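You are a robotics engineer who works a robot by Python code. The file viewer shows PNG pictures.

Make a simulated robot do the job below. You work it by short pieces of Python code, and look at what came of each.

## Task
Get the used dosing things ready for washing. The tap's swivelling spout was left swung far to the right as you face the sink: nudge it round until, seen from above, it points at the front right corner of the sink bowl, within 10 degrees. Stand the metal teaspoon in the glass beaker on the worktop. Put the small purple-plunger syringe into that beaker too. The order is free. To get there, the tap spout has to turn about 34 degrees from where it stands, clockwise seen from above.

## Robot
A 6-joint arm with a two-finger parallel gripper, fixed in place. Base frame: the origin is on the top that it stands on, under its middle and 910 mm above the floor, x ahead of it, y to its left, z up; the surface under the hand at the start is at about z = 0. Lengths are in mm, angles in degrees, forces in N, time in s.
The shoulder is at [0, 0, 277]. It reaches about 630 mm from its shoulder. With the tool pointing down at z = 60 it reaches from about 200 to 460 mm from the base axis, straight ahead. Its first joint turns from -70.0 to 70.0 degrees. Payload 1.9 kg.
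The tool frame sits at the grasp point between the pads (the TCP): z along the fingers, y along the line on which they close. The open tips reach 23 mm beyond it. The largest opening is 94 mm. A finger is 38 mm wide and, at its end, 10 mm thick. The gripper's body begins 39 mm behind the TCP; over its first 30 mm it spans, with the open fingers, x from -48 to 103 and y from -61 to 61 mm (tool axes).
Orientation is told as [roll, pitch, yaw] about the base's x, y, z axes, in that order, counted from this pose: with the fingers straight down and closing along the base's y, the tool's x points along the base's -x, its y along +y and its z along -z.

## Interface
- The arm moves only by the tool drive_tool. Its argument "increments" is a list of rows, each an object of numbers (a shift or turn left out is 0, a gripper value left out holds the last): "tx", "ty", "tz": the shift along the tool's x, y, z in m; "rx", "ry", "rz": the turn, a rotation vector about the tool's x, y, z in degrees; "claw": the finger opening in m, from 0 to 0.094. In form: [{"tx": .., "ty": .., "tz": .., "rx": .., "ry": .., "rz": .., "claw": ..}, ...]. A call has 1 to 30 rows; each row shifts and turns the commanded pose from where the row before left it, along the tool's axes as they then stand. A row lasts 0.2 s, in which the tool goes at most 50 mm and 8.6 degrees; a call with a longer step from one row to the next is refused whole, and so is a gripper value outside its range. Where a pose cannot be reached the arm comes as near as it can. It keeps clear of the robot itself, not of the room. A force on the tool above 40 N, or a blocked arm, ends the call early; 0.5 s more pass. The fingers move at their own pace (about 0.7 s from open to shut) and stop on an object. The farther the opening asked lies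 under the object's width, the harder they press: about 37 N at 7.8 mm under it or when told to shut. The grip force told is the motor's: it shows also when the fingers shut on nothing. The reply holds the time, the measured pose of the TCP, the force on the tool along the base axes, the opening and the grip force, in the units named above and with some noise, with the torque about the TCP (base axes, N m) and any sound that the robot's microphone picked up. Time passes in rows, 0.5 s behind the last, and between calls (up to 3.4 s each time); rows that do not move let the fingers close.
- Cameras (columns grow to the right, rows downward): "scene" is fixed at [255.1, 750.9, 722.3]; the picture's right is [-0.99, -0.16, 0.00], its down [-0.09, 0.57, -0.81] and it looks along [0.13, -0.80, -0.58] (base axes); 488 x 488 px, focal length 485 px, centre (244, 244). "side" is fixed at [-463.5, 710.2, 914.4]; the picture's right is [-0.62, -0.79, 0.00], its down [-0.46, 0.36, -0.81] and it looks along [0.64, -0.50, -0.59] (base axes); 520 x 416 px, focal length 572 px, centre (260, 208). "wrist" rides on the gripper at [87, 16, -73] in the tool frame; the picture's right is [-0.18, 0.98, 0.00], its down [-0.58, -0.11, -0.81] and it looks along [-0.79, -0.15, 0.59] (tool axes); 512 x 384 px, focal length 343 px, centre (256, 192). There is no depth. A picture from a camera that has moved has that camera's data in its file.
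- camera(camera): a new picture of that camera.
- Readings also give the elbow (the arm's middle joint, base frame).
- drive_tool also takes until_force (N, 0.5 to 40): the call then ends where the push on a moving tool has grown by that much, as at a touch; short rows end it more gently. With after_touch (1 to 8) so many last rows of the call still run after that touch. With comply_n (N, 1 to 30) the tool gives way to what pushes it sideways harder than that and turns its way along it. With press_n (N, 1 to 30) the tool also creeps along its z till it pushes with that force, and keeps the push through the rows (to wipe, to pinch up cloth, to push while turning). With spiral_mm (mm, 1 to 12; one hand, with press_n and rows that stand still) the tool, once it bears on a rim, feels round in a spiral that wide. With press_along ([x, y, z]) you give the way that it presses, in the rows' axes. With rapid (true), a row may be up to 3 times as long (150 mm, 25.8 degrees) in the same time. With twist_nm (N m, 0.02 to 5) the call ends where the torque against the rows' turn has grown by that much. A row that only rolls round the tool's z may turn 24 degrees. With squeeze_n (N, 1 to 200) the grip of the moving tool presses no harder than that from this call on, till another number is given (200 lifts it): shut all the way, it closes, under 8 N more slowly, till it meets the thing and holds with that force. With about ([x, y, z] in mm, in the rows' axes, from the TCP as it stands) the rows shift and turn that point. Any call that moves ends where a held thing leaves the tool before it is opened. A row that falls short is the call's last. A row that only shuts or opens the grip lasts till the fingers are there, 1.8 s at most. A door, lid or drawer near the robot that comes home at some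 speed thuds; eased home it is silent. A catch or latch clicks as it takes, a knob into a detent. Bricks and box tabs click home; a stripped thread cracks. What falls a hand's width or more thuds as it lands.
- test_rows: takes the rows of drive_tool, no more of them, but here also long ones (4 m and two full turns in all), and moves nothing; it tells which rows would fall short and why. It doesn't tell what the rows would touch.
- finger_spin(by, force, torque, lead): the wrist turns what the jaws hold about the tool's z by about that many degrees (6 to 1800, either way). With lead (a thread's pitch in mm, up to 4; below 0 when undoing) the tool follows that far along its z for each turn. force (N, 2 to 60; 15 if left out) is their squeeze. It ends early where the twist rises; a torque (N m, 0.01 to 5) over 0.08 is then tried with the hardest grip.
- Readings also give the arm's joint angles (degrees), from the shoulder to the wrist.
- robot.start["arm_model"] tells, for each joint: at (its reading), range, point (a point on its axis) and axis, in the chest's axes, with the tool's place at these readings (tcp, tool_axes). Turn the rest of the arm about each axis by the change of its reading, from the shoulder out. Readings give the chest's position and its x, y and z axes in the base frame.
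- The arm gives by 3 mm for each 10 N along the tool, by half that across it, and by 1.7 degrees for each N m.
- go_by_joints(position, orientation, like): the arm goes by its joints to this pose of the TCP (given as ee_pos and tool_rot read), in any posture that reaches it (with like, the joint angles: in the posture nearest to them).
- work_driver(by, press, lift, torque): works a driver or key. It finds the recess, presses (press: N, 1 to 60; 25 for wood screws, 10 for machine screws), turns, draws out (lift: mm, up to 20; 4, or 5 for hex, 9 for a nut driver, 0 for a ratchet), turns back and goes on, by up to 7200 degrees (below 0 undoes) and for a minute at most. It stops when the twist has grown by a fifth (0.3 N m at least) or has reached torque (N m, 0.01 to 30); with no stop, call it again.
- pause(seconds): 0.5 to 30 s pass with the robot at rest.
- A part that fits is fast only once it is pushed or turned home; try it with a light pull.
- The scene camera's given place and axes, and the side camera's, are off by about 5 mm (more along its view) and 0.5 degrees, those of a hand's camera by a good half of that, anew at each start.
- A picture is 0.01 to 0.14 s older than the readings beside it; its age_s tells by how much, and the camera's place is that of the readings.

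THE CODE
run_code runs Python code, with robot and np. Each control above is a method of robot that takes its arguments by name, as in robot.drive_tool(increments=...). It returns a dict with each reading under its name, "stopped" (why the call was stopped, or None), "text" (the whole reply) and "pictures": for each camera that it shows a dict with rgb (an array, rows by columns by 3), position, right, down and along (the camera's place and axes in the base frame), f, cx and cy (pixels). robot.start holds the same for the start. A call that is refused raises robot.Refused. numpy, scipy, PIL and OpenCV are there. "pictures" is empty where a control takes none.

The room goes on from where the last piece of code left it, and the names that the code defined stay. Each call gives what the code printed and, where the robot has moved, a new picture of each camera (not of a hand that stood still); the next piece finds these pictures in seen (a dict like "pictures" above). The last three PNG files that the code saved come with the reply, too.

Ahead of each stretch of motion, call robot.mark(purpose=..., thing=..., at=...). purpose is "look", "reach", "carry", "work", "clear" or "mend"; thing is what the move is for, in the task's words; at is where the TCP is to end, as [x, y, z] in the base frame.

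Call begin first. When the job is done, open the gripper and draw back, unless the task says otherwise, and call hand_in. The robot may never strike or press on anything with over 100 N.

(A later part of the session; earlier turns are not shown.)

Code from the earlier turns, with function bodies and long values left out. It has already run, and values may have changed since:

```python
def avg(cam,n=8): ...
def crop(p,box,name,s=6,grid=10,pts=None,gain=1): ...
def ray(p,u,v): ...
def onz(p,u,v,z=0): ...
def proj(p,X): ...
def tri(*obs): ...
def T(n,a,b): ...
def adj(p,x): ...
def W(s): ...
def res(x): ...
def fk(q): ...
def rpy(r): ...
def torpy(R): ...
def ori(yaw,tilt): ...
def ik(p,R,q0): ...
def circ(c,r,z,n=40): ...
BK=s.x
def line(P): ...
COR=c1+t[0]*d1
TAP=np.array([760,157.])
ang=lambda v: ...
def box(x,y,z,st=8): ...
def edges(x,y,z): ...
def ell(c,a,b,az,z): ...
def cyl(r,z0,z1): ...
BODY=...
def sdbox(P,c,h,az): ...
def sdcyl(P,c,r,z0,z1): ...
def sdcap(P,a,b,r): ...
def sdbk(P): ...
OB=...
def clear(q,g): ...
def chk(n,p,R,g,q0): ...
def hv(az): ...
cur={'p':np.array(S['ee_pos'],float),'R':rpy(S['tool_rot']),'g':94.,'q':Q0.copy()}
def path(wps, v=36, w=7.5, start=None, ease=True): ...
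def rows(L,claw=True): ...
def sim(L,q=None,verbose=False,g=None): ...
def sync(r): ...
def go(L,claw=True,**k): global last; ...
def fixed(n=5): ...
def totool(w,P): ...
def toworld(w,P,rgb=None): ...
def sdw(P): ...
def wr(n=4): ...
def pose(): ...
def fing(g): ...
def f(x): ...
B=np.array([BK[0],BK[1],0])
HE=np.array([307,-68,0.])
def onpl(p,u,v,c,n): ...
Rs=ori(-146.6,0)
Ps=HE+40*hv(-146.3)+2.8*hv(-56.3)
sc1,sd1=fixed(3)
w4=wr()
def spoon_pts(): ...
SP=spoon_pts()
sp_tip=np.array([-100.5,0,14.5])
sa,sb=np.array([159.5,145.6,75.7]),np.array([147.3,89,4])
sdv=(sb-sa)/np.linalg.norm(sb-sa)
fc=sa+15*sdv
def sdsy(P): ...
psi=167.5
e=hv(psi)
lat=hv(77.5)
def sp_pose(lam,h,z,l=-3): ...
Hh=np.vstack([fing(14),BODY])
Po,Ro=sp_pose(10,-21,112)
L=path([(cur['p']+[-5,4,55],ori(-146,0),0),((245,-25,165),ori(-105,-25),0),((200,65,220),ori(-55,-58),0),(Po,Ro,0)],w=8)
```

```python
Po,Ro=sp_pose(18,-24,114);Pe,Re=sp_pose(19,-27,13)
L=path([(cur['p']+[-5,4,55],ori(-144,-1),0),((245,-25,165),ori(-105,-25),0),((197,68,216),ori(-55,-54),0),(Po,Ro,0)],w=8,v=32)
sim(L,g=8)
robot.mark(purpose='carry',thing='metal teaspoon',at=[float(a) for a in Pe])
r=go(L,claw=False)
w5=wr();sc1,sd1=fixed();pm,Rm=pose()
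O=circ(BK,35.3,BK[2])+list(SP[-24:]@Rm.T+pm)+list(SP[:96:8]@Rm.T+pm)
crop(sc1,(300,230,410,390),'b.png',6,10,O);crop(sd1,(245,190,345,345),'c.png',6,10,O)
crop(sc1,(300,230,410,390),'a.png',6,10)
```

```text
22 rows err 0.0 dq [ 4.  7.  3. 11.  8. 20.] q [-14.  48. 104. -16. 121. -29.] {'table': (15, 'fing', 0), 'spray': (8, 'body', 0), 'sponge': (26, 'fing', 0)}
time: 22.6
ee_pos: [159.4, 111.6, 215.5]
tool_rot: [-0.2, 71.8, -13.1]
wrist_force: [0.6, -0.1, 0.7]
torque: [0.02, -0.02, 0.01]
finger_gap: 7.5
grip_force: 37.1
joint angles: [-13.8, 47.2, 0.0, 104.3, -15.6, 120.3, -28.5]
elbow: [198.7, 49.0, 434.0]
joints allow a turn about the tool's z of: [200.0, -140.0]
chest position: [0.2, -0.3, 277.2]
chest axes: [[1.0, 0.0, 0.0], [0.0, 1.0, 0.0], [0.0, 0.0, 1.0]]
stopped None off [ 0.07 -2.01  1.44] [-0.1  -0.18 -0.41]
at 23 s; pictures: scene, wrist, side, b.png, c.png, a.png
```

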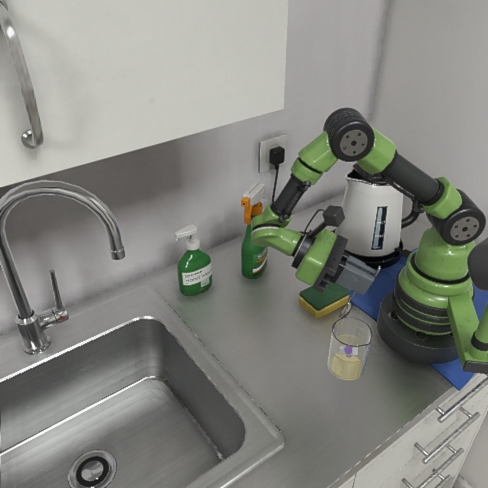

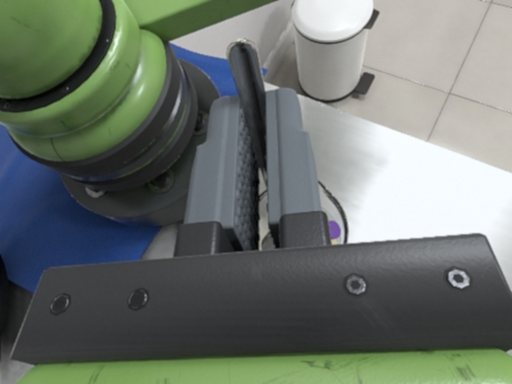

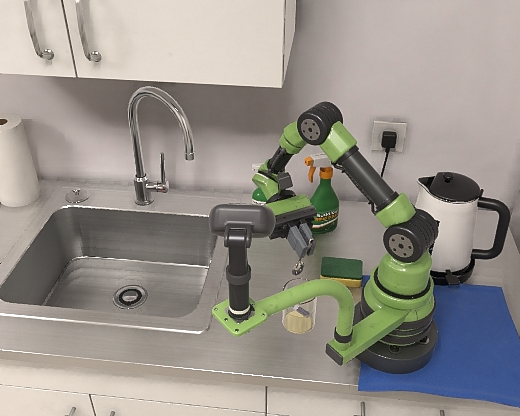

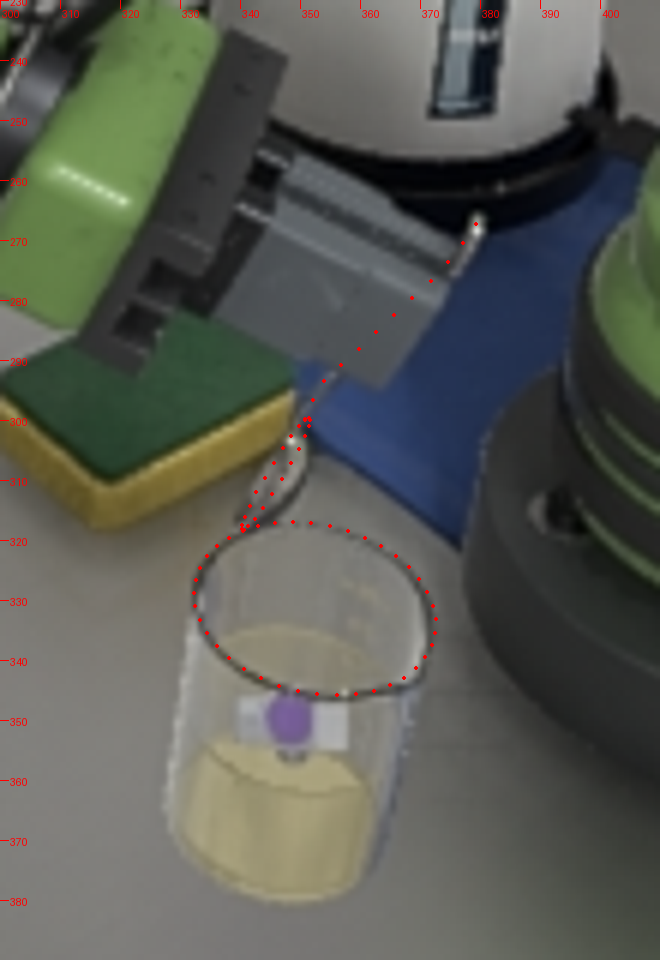

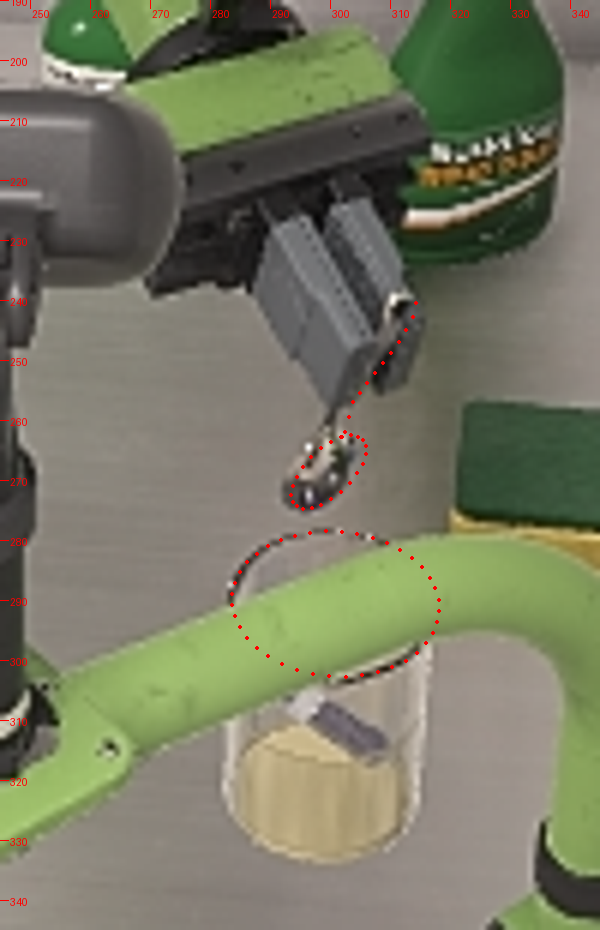

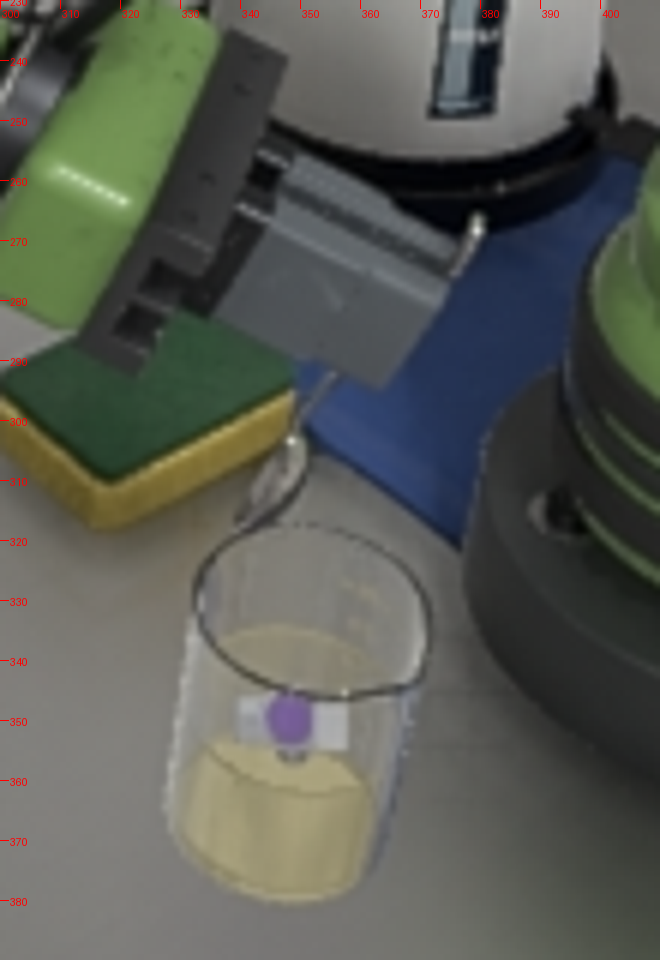

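```python
Pe,Re=sp_pose(19,-25,12.5,-2)
L=path([(*sp_pose(18,-22.5,92,-2),0),(*sp_pose(18,-24.5,55,-2),0),(Pe,Re,0)],v=14)
sim(L,g=14)
robot.mark(purpose='carry',thing='metal teaspoon',at=[float(a) for a in Pe])
r=go(L,claw=False,until_force=2.5)
w5=wr();sc1,sd1=fixed();pm,Rm=pose()
O=circ(BK,35.3,BK[2])+circ(BK,33.5,0)
crop(sc1,(300,280,400,390),'b.png',8,10,O);crop(sd1,(255,240,345,345),'c.png',8,10,O);crop(w5,(0,0,512,384),'a.png',2,20,O)
```

```text
9 rows err 0.0 dq [0. 3. 1. 2. 3. 1.] q [-14.  67.  98.  -6. 102. -25.] {'beaker': (4, 'fing', 8)}
time: 27.1
ee_pos: [160.3, 112.9, 111.7]
tool_rot: [-0.9, 71.1, -13.9]
wrist_force: [-0.2, -0.3, -0.6]
torque: [0.04, 0.01, -0.02]
finger_gap: 7.5
grip_force: 37.1
joint angles: [-14.1, 66.9, 0.0, 98.0, -6.4, 102.1, -24.7]
elbow: [238.6, 59.8, 355.7]
joints allow a turn about the tool's z of: [190.0, -140.0]
chest position: [0.2, -0.3, 277.2]
chest axes: [[1.0, 0.0, 0.0], [0.0, 1.0, 0.0], [0.0, 0.0, 1.0]]
stopped None off [ 1.48 -1.85 -0.55] [-0.26  0.16 -0.55]
at 27 s; pictures: scene, wrist, side, b.png, c.png, a.png
```

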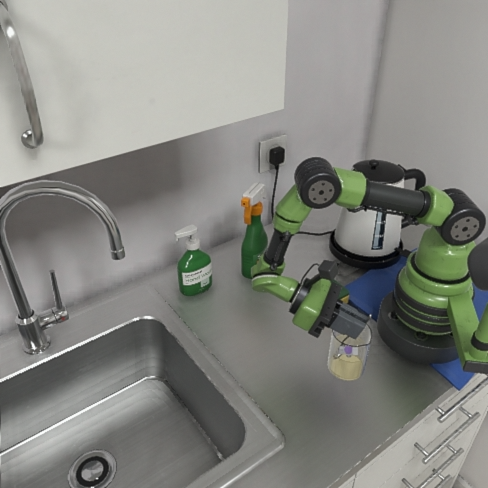

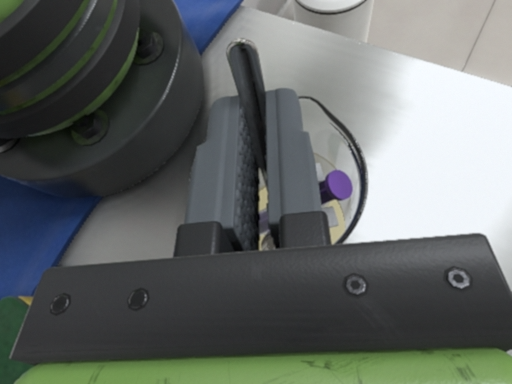

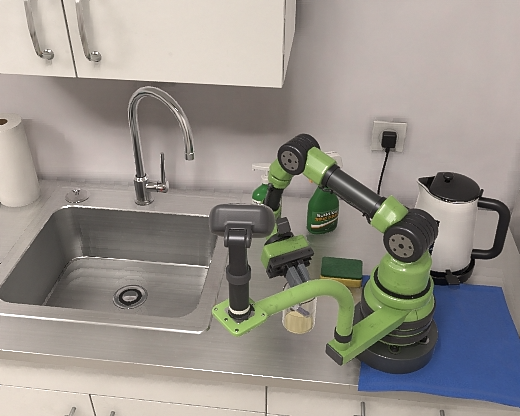

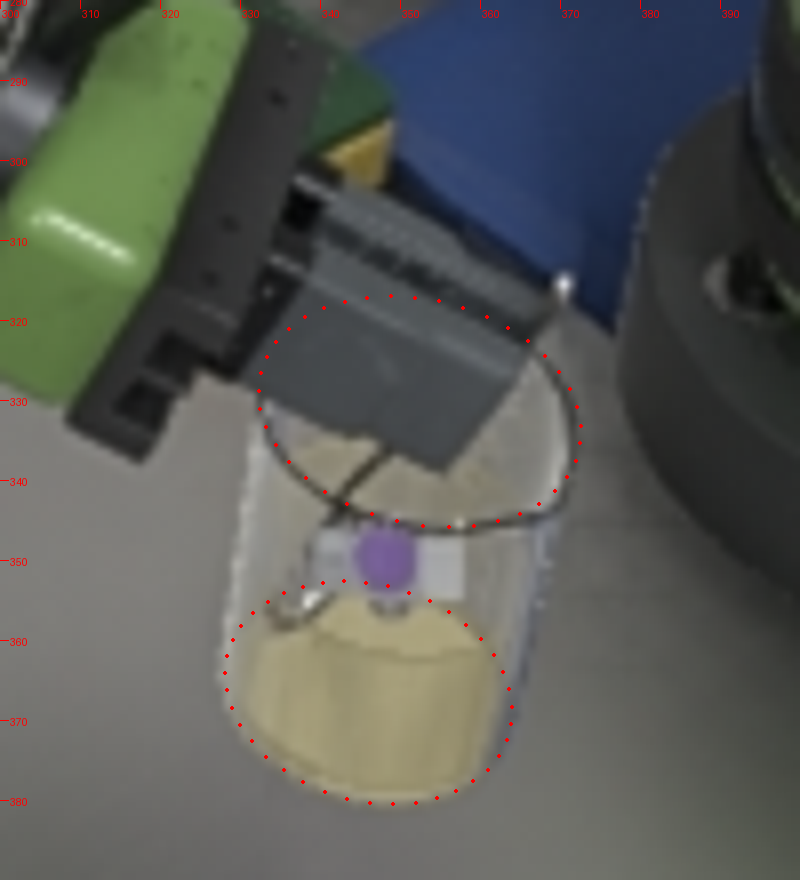

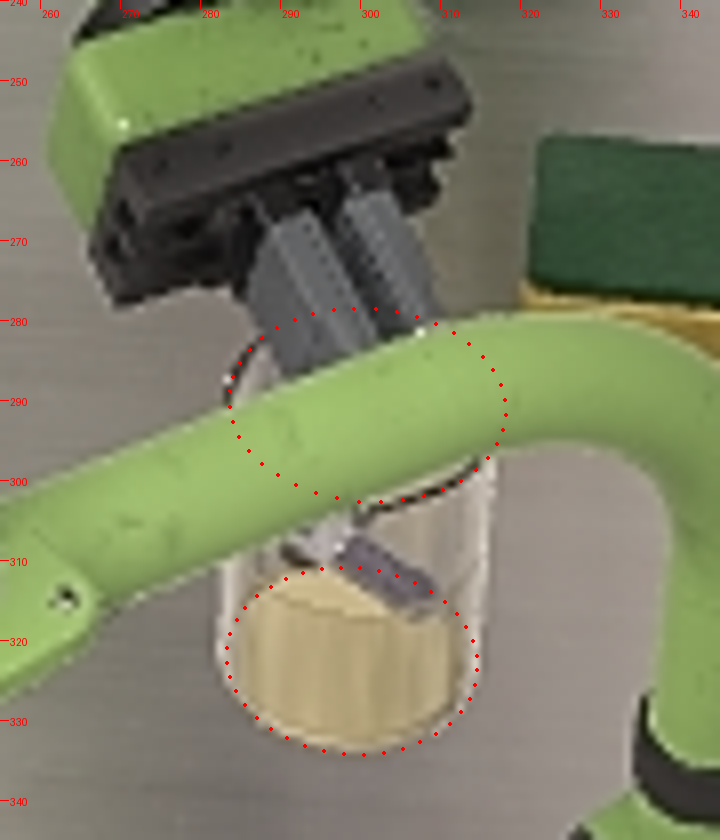

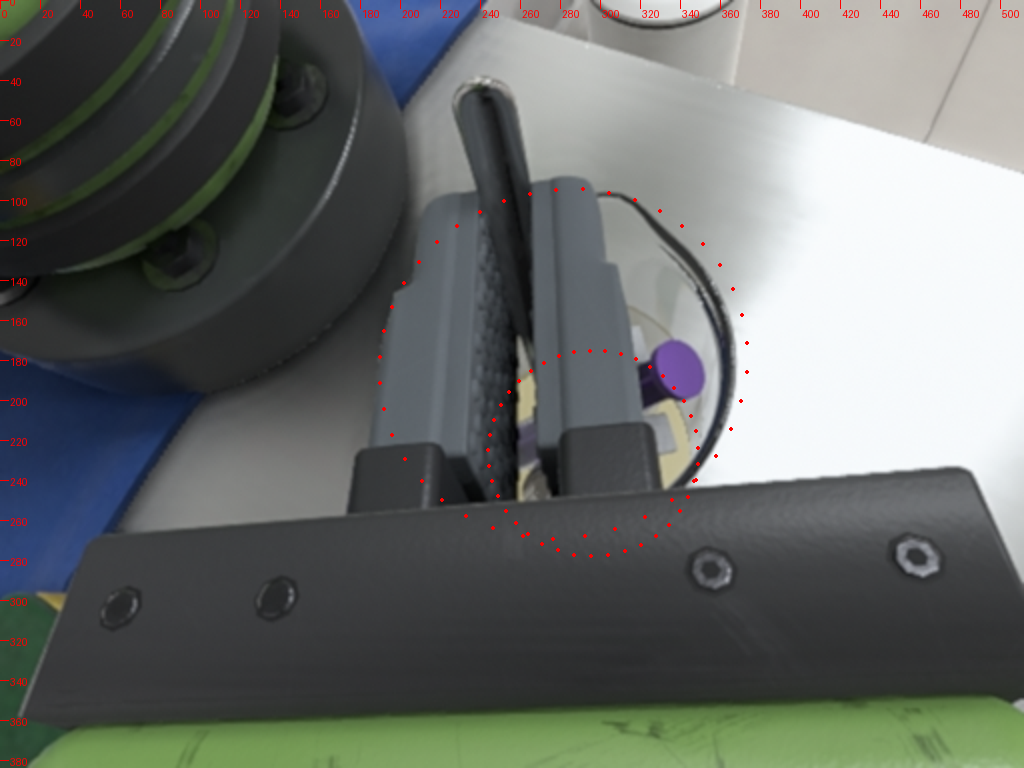

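```python
robot.mark(purpose='clear',thing='metal teaspoon',at=[float(a) for a in Pe])
r=go([(cur['p'],cur['R'],14.5)])
w5=wr();sc1,sd1=fixed();pm,Rm=pose()
crop(sc1,(300,280,400,390),'b.png',8,10,O)
# spout model check
def spout(az,r=191.,z0=205,zc=243):
    u=hv(az);T0=np.r_[TAP,0]
    return np.array([T0+[0,0,z] for z in np.arange(80,zc,8)]+[T0+u*(r/2)*(1-np.cos(a))+[0,0,zc+r/2*np.sin(a)] for a in np.linspace(0,np.pi,40)]+[T0+u*r+[0,0,z] for z in np.linspace(zc,z0,6)])
crop(sc1,(0,160,150,370),'a.png',5,10,spout(194.55));crop(sd1,(110,70,220,220),'c.png',6,10,spout(194.55))
```

```text
time: 27.7
ee_pos: [160.4, 113.1, 111.5]
tool_rot: [-0.9, 71.1, -13.3]
wrist_force: [-0.8, -0.9, 0.1]
mean force: [-0.47, 0.01, -0.22]
torque: [-0.02, 0.02, -0.01]
finger_gap: 14.4
grip_force: 0.0
joint angles: [-14.3, 67.0, 0.0, 97.7, -6.7, 102.4, -24.7]
elbow: [239.5, 61.6, 354.8]
joints allow a turn about the tool's z of: [190.0, -140.0]
chest position: [0.2, -0.3, 277.2]
chest axes: [[1.0, 0.0, 0.0], [0.0, 1.0, 0.0], [0.0, 0.0, 1.0]]
stopped None off [ 1.58 -1.65 -0.75] [-0.26  0.16  0.05]
at 28 s; pictures: scene, wrist, side, b.png, a.png, c.png
```

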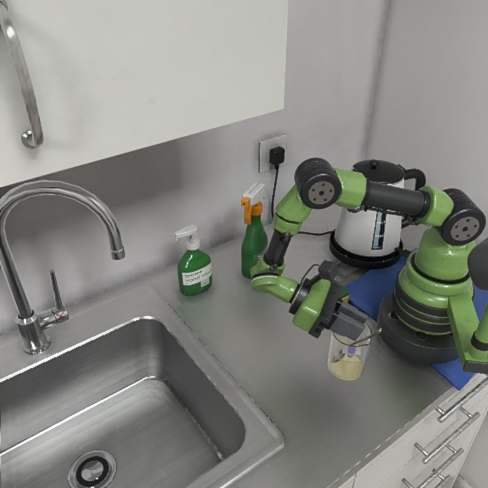

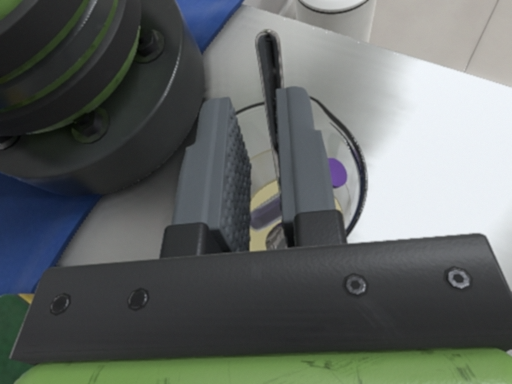

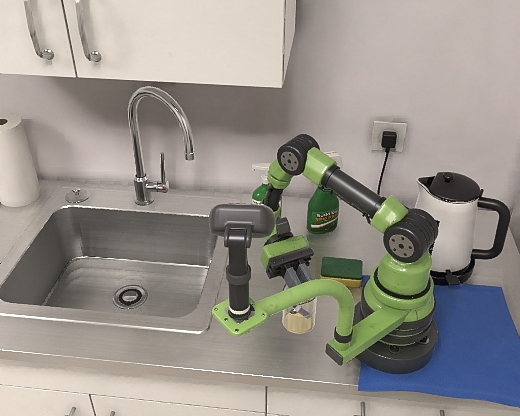

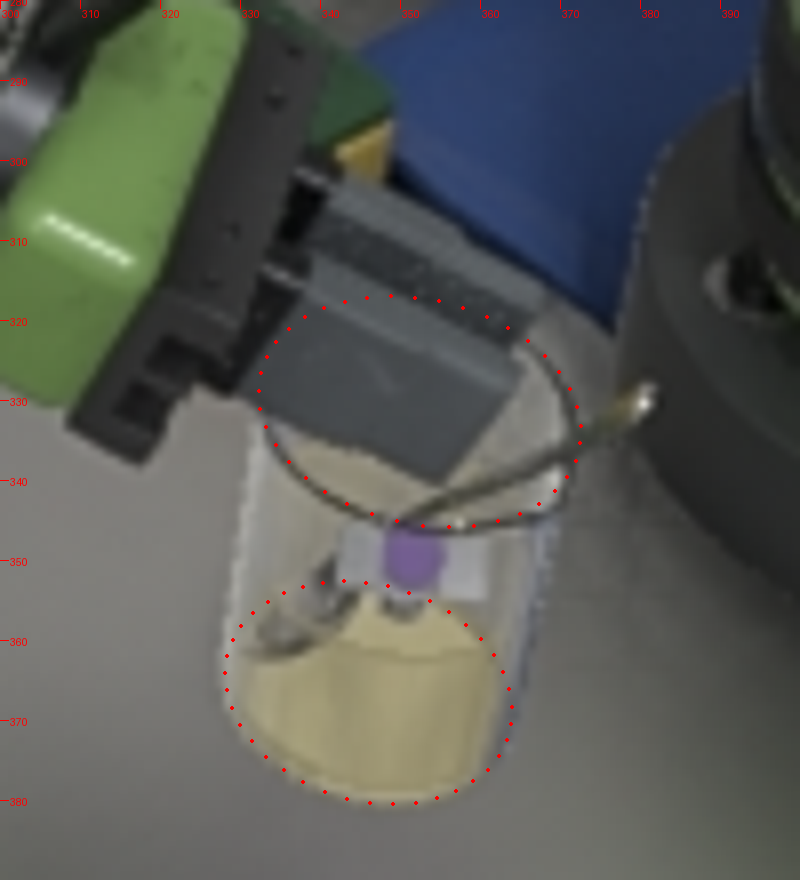

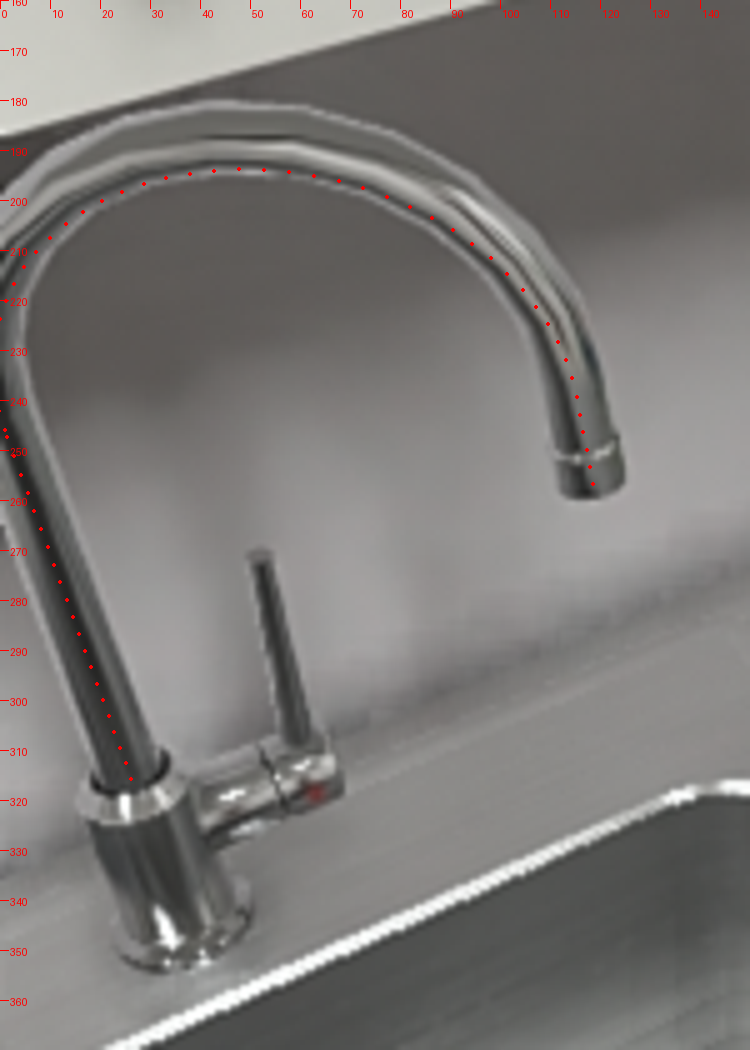

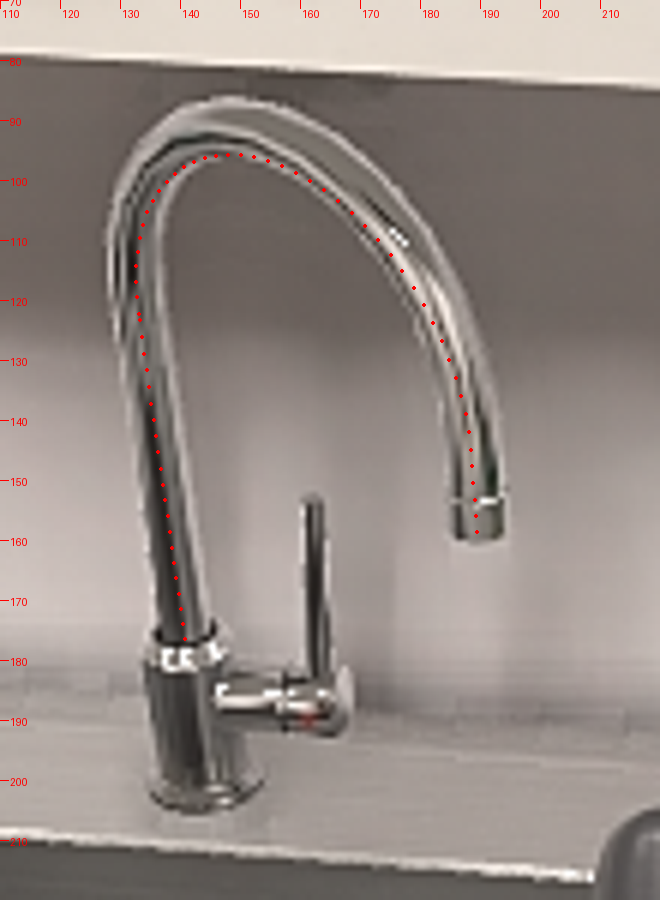

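```python
def spo(az): return spout(az,zc=255)
SPT=spo(194.55)
from scipy.spatial import cKDTree
OB['spout']=lambda P:cKDTree(SPT).query(P)[0]-11
OB['lever']=lambda P:sdcap(P,(715,113,50),(712,111,160),15)
OB['spoon']=lambda P:sdcap(P,(180,113,4),(103,135,116),5)
def byw(w,yaw,t,g): R=ori(yaw,t);return (np.array(w,float)+167*R[:,2],R,g)
def push(az,off=0):
    yaw=np.interp(az,[162,194.55],[14,7]);R=ori(yaw,84)
    return (np.r_[TAP,238]+191*hv(az)-(21.5+off)*R[:,1]-9*R[:,2],R,0)
Pp=push(194.55,16);print(Pp[0],ang(Pp[0]));a0=ang(Pp[0]);Pp=(Pp[0],ori(a0,84),0)
wp=Pp[0]-167*Pp[1][:,2];print(wp,cur['p']-167*cur['R'][:,2])
L=path([(cur['p']+[22,-5,26],ori(-11,-67),14.5),byw((385,65,240),-2,-42,10),byw(392*hv(a0)+[0,0,275],a0,0,0),byw(400*hv(a0)+[0,0,272],a0,42,0),Pp],w=8)
s1=sim(L,verbose=True)
print(robot.test_rows(increments=rows(L))['text'])
OBs=OB.pop('spout')
L2=[push(a) for a in np.linspace(194.55,161.5,8)]
sim(L2,s1['q'],True);OB['spout']=OBs
print(robot.test_rows(increments=rows(L+L2[::2]+L2[-1:]))['text'])
```

```text
[570.81  70.7  238.94] 7.061093559534811
[405.99  50.29 256.4 ] [312.97  80.57 166.62]
0 [168. 113. 127.] [-14.  64.  97.  -9. 105. -25.]
1 [193. 105. 137.] [-13.  61.  92. -14. 107. -24.]
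2 [221.  92. 130.] [-12.  61.  87. -18. 105. -24.]
3 [249.  78. 121.] [-10.  62.  81. -21. 103. -24.]
4 [275.  68. 116.] [-10.  62.  77. -23.  99. -23.]
5 [298.  63. 113.] [ -9.  61.  75. -22.  93. -22.]
6 [319.  57. 111.] [ -8.  60.  74. -21.  85. -20.]
7 [339.  53. 110.] [ -8.  59.  75. -19.  76. -18.]
8 [360.  50. 109.] [ -7.  58.  76. -17.  67. -17.]
9 [380.  48. 108.] [ -7.  57.  77. -15.  58. -15.]
10 [402.  49. 109.] [ -7.  57.  77. -13.  49. -13.]
11 [426.  51. 113.] [ -7.  57.  76. -10.  40. -11.]
12 [450.  54. 120.] [-7. 57. 75. -8. 32. -9.]
13 [473.  58. 129.] [-7. 58. 74. -6. 24. -6.]
14 [494.  61. 139.] [-7. 59. 73. -4. 15. -4.]
15 [511.  63. 150.] [-7. 59. 73. -1.  5. -1.]
16 [525.  65. 162.] [-7. 60. 73.  1. -5.  1.]
17 [539.  67. 177.] [ -7.  60.  73.   4. -14.   4.]
18 [551.  68. 195.] [ -7.  61.  72.   6. -23.   6.]
19 [561.  70. 214.] [ -7.  62.  71.   8. -31.   8.]
20 [568.  70. 230.] [ -7.  63.  69.  10. -38.  10.]
21 [571.  71. 239.] [ -7.  63.  68.  11. -41.  11.]
22 rows err 0.0 dq [ 2.  3.  6.  5. 10.  3.] q [ -7.  63.  68.  11. -41.  11.] {'soap': (19, 'body', 12), 'beaker': (14, 'fing', 0), 'spout': (14, 'fing', 20), 'spoon': (30, 'fing', 0)}
every row is in reach
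0 [569.  87. 239.] [ -9.  63.  68.  15. -41.   8.]
1 [566. 102. 239.] [-11.  63.  68.  16. -41.   7.]
2 [564. 117. 239.] [-13.  63.  67.  17. -41.   5.]
3 [564. 133. 239.] [-15.  64.  66.  18. -40.   4.]
4 [565. 149. 239.] [-16.  65.  63.  19. -38.   2.]
5 [567. 164. 239.] [-18.  67.  59.  20. -35.  -0.]
6 [571. 180. 239.] [-19.  69.  54.  21. -32.  -3.]
7 [575. 195. 239.] [-20.  72.  46.  23. -27.  -7.]
8 rows err 0.0 dq [2. 3. 7. 4. 5. 4.] q [-20.  72.  46.  23. -27.  -7.] {}
every row is in reach
at 28 s; pictures: scene, wrist, side
```

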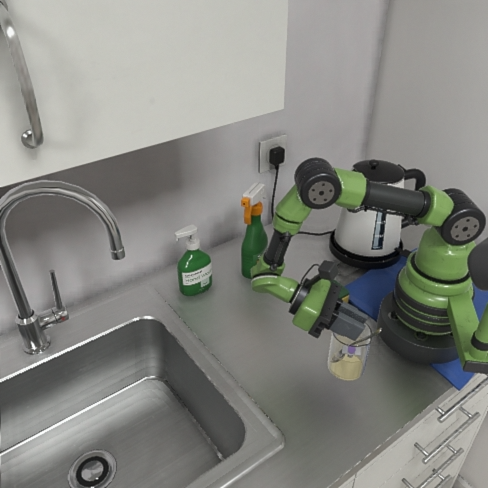

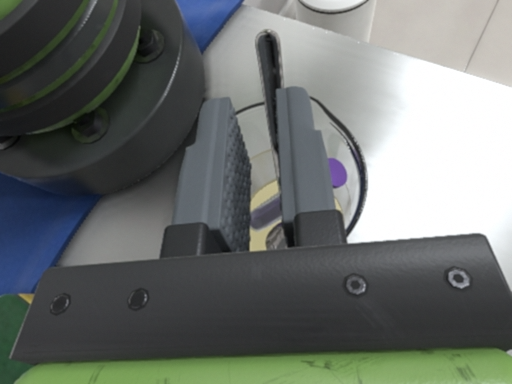

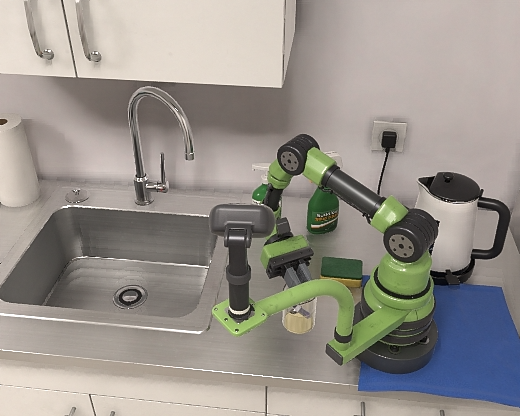

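```python
L=path([(cur['p']+[22,-5,32],ori(-11,-67),14.5),byw((383,66,246),-2,-42,14.5),byw(388*hv(a0)+[0,0,282],a0,0,0),byw(400*hv(a0)+[0,0,278],a0,42,0),Pp],w=7.6)
L=[(p,R,14.5 if i<6 else 0) for i,(p,R,g) in enumerate(L)]
sim(L)
robot.mark(purpose='reach',thing="tap's swivelling spout",at=[float(a) for a in Pp[0]])
r=go(L,squeeze_n=20)
w6=wr();sc1,sd1=fixed();pm,Rm=pose()
crop(sc1,(0,150,250,370),'a.png',4,10,SPT);crop(sd1,(110,70,300,230),'c.png',5,10,SPT);crop(w6,(0,0,512,384),'b.png',2,20,SPT)
```

```text
23 rows err 0.0 dq [ 1.  4.  5.  5. 10.  2.] q [ -7.  63.  68.  11. -41.  11.] {'soap': (20, 'body', 16), 'beaker': (16, 'fing', 0), 'spoon': (29, 'fing', 0), 'spout': (14, 'fing', 21)}
time: 32.9
ee_pos: [571.3, 68.7, 239.2]
tool_rot: [-0.7, -83.8, 7.7]
wrist_force: [0.2, 0.7, -0.1]
torque: [-0.01, 0.04, -0.02]
finger_gap: 1.0
grip_force: 0.1
joint angles: [-6.9, 63.1, 0.0, 68.0, 10.5, -40.5, 10.3]
elbow: [240.4, 28.7, 370.7]
joints allow a turn about the tool's z of: [160.0, -180.0]
chest position: [0.2, -0.3, 277.2]
chest axes: [[1.0, 0.0, 0.0], [0.0, 1.0, 0.0], [0.0, 0.0, 1.0]]
stopped None off [ 0.49 -2.    0.26] [-0.1   0.19 -0.06]
at 33 s; pictures: scene, wrist, side, a.png, c.png, b.png
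```

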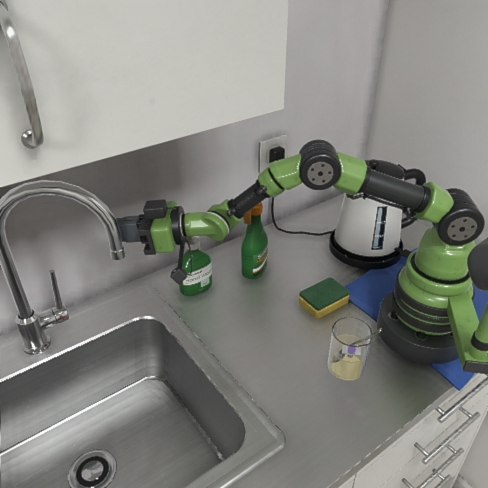

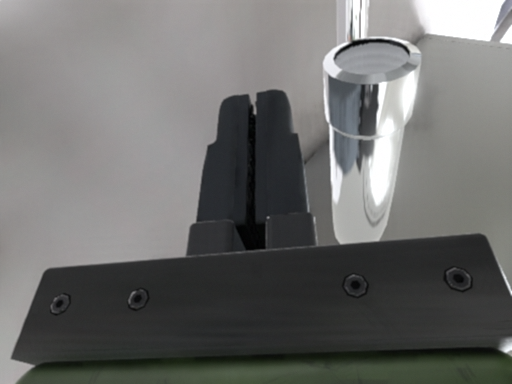

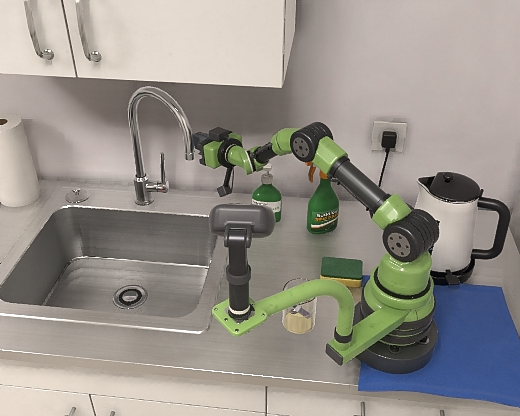

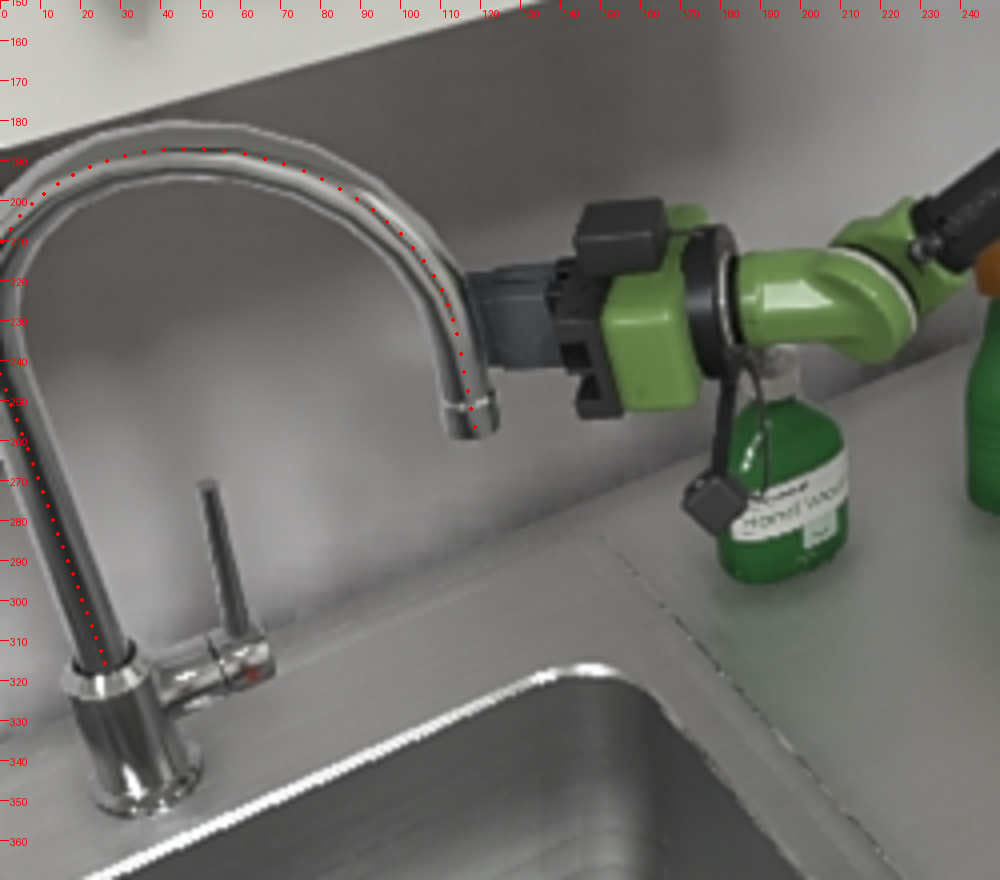

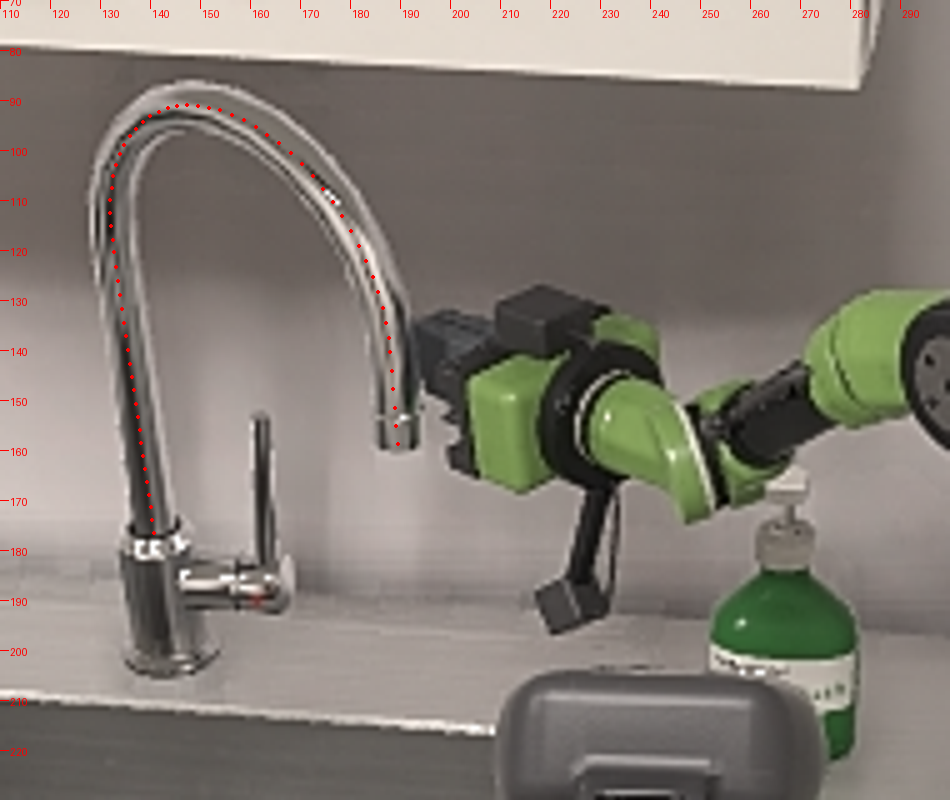

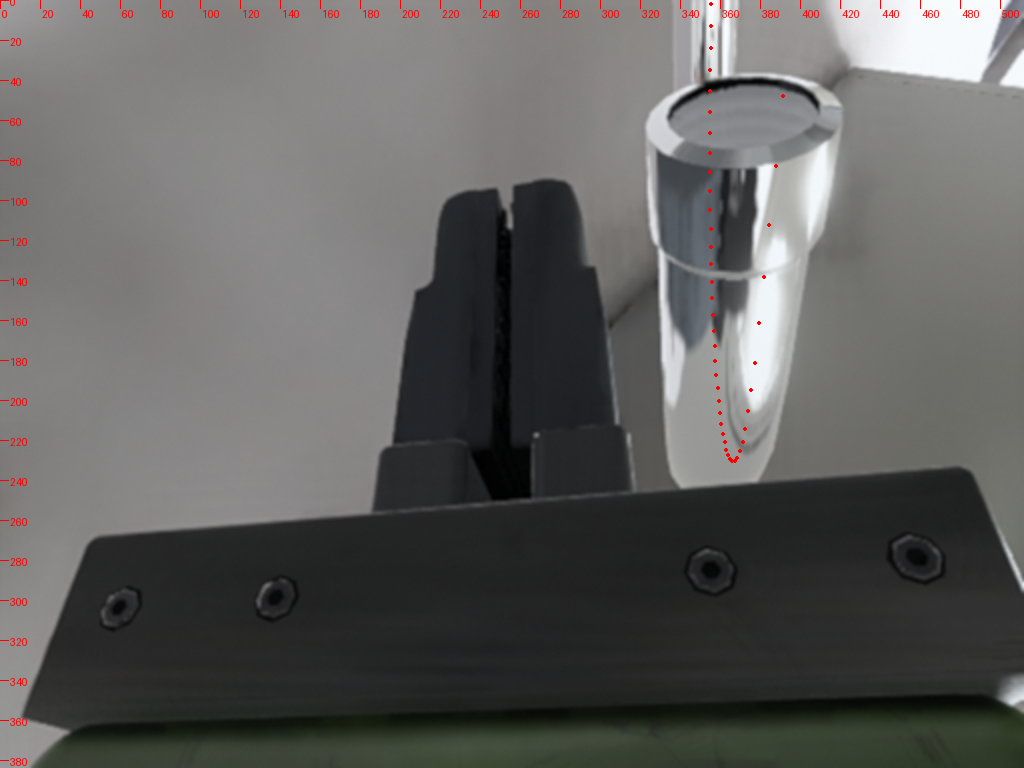

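```python
tip0=tri((w6,371.5,60),(sc1,118.5,256.5),(sd1,189.5,158));print(tip0,ang(tip0[0][:2]-TAP))
L=[push(194.55,10),push(194.55,4)]+[push(a) for a in np.linspace(194,162.3,14)]+[push(161.6)]
robot.mark(purpose='work',thing="tap's swivelling spout",at=[float(a) for a in L[-1][0]])
r=go(L,claw=False,until_force=22)
w7=wr();sc2,sd2=fixed();pm,Rm=pose()
N=spo(162.5)
crop(sc2,(0,150,250,370),'a.png',4,10,N);crop(sd2,(90,70,280,230),'c.png',5,10,N);crop(w7,(0,0,512,384),'b.png',2,20,N)
```

```text
(array([576.5, 106.7, 206.1]), [2.8, 1.8, 1.5]) 195.32906914721443
time: 38.5
ee_pos: [577.2, 193.8, 239.5]
tool_rot: [-1.5, -83.9, 15.3]
wrist_force: [0.0, -0.8, -1.1]
torque: [0.03, 0.0, 0.02]
finger_gap: 0.9
grip_force: 0.1
joint angles: [-20.3, 72.6, 0.0, 45.5, 23.8, -26.4, -8.6]
elbow: [239.3, 91.5, 333.8]
joints allow a turn about the tool's z of: [180.0, -160.0]
chest position: [0.2, -0.3, 277.2]
chest axes: [[1.0, 0.0, 0.0], [0.0, 1.0, 0.0], [0.0, 0.0, 1.0]]
stopped None off [ 1.92 -0.46  0.56] [-0.18  0.06 -0.19]
at 38 s; pictures: scene, wrist, side, a.png, c.png, b.png
```

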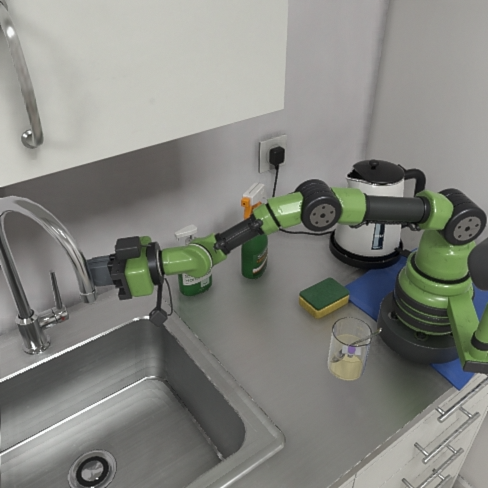

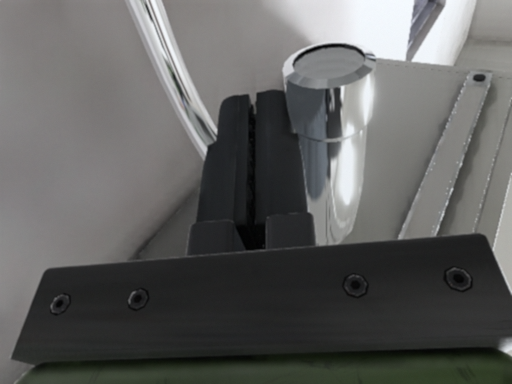

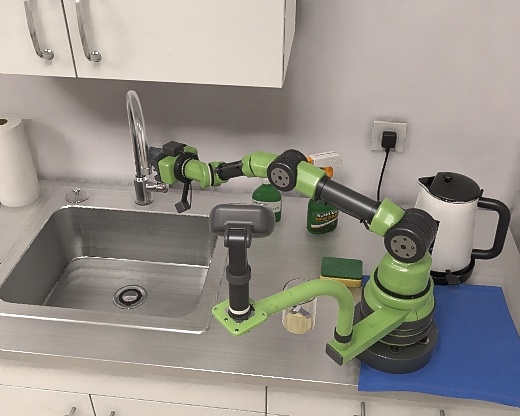

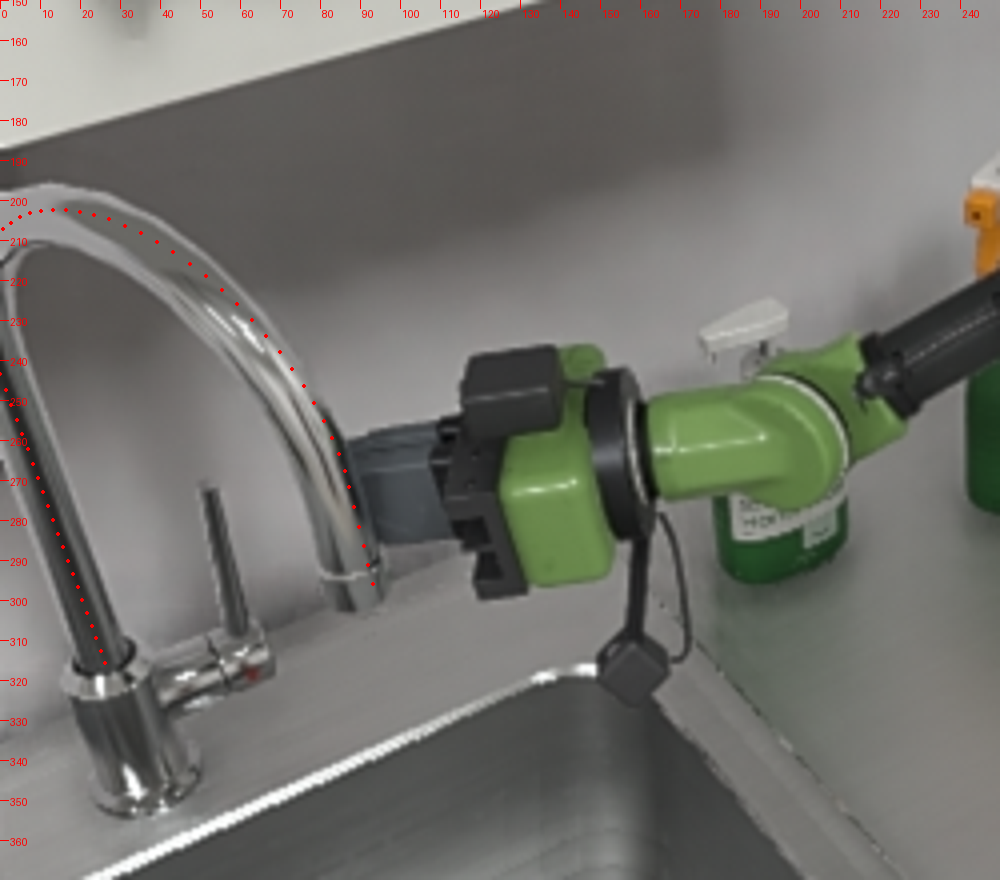

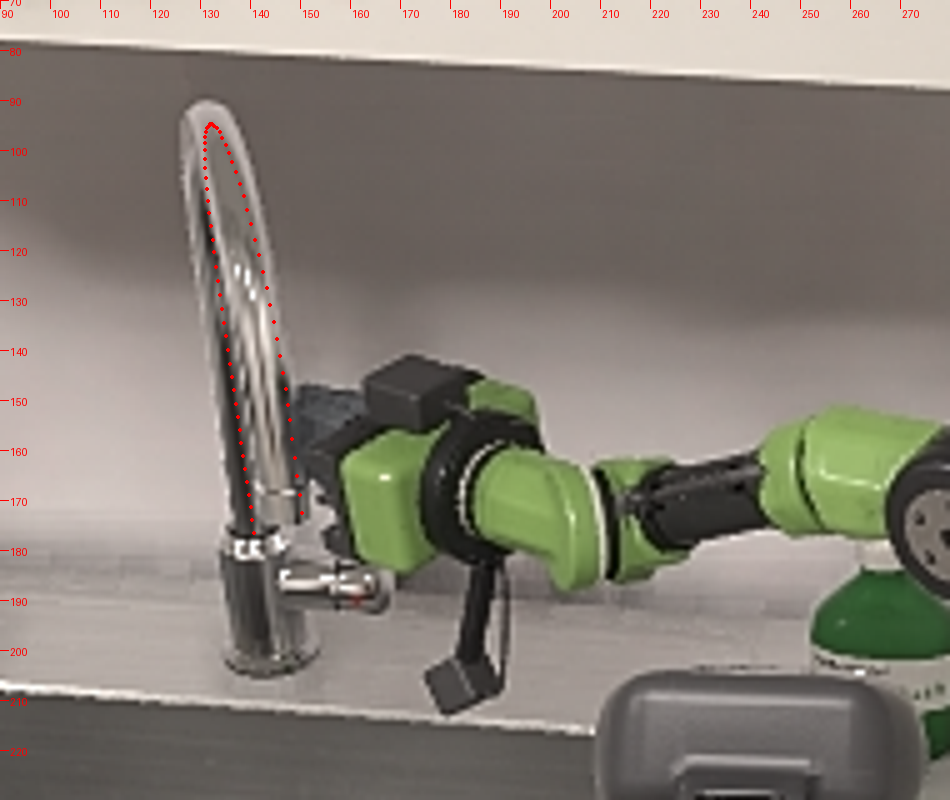

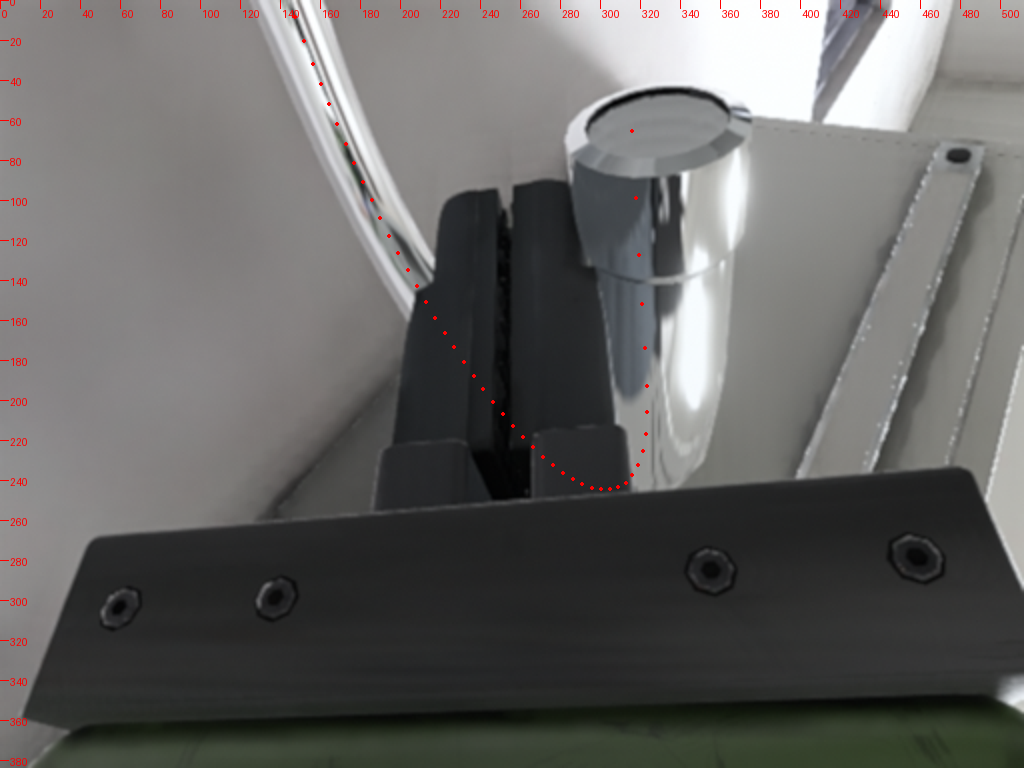

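```python
tip1=tri((w7,329,65),(sc2,89,299),(sd2,146.7,172.7));a1=ang(tip1[0][:2]-TAP);print(tip1,a1,'turned',ang(tip0[0][:2]-TAP)-a1,'corner',ang(COR-TAP))
assert abs(a1-162.5)<6
SPT=spo(a1)
p,R=cur['p'],cur['R']
Pf=np.array([475,140,232.])
L=path([(p-12*R[:,1]-14*R[:,2],R,0),(p-18*R[:,1]-48*R[:,2],R,0),(Pf,R,94)],v=26)
sim(L)
robot.mark(purpose='clear',thing="tap's swivelling spout",at=[float(a) for a in Pf])
r=go(L)
sc3,sd3=fixed()
crop(sc3,(0,150,300,488),'a.png',3,20,list(SPT)+[np.r_[TAP,2]+s*hv(a1) for s in np.arange(0,520,10)])
crop(sc3,(160,170,420,400),'b.png',4,20,circ(BK,35.3,BK[2]))
crop(sd3,(100,70,400,350),'c.png',3,20,SPT)
```

```text
(array([581.5, 221.2, 206.4]), [2.5, 1.7, 0.9]) 160.2181749453446 turned 35.110894201869826 corner 163.63328125608683
6 rows err 0.0 dq [ 1.  7. 15.  4.  9.  7.] q [-18.  51. 102.  23. -67.  16.] {'spout': (13, 'fing', 0)}
time: 40.2
ee_pos: [474.7, 138.0, 233.1]
tool_rot: [-3.2, -84.0, 16.9]
wrist_force: [-0.3, 0.6, 0.0]
torque: [0.01, -0.01, -0.01]
finger_gap: 93.8
grip_force: 0.0
joint angles: [-17.5, 51.2, 0.0, 101.8, 22.6, -66.9, 16.0]
elbow: [207.1, 65.0, 421.1]
joints allow a turn about the tool's z of: [150.0, -180.0]
chest position: [0.2, -0.3, 277.2]
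chest axes: [[1.0, 0.0, 0.0], [0.0, 1.0, 0.0], [0.0, 0.0, 1.0]]
stopped None off [-0.3 -2.   1.1] [-0.32 -0.09 -0.28]
at 40 s; pictures: scene, wrist, side, a.png, b.png, c.png
```

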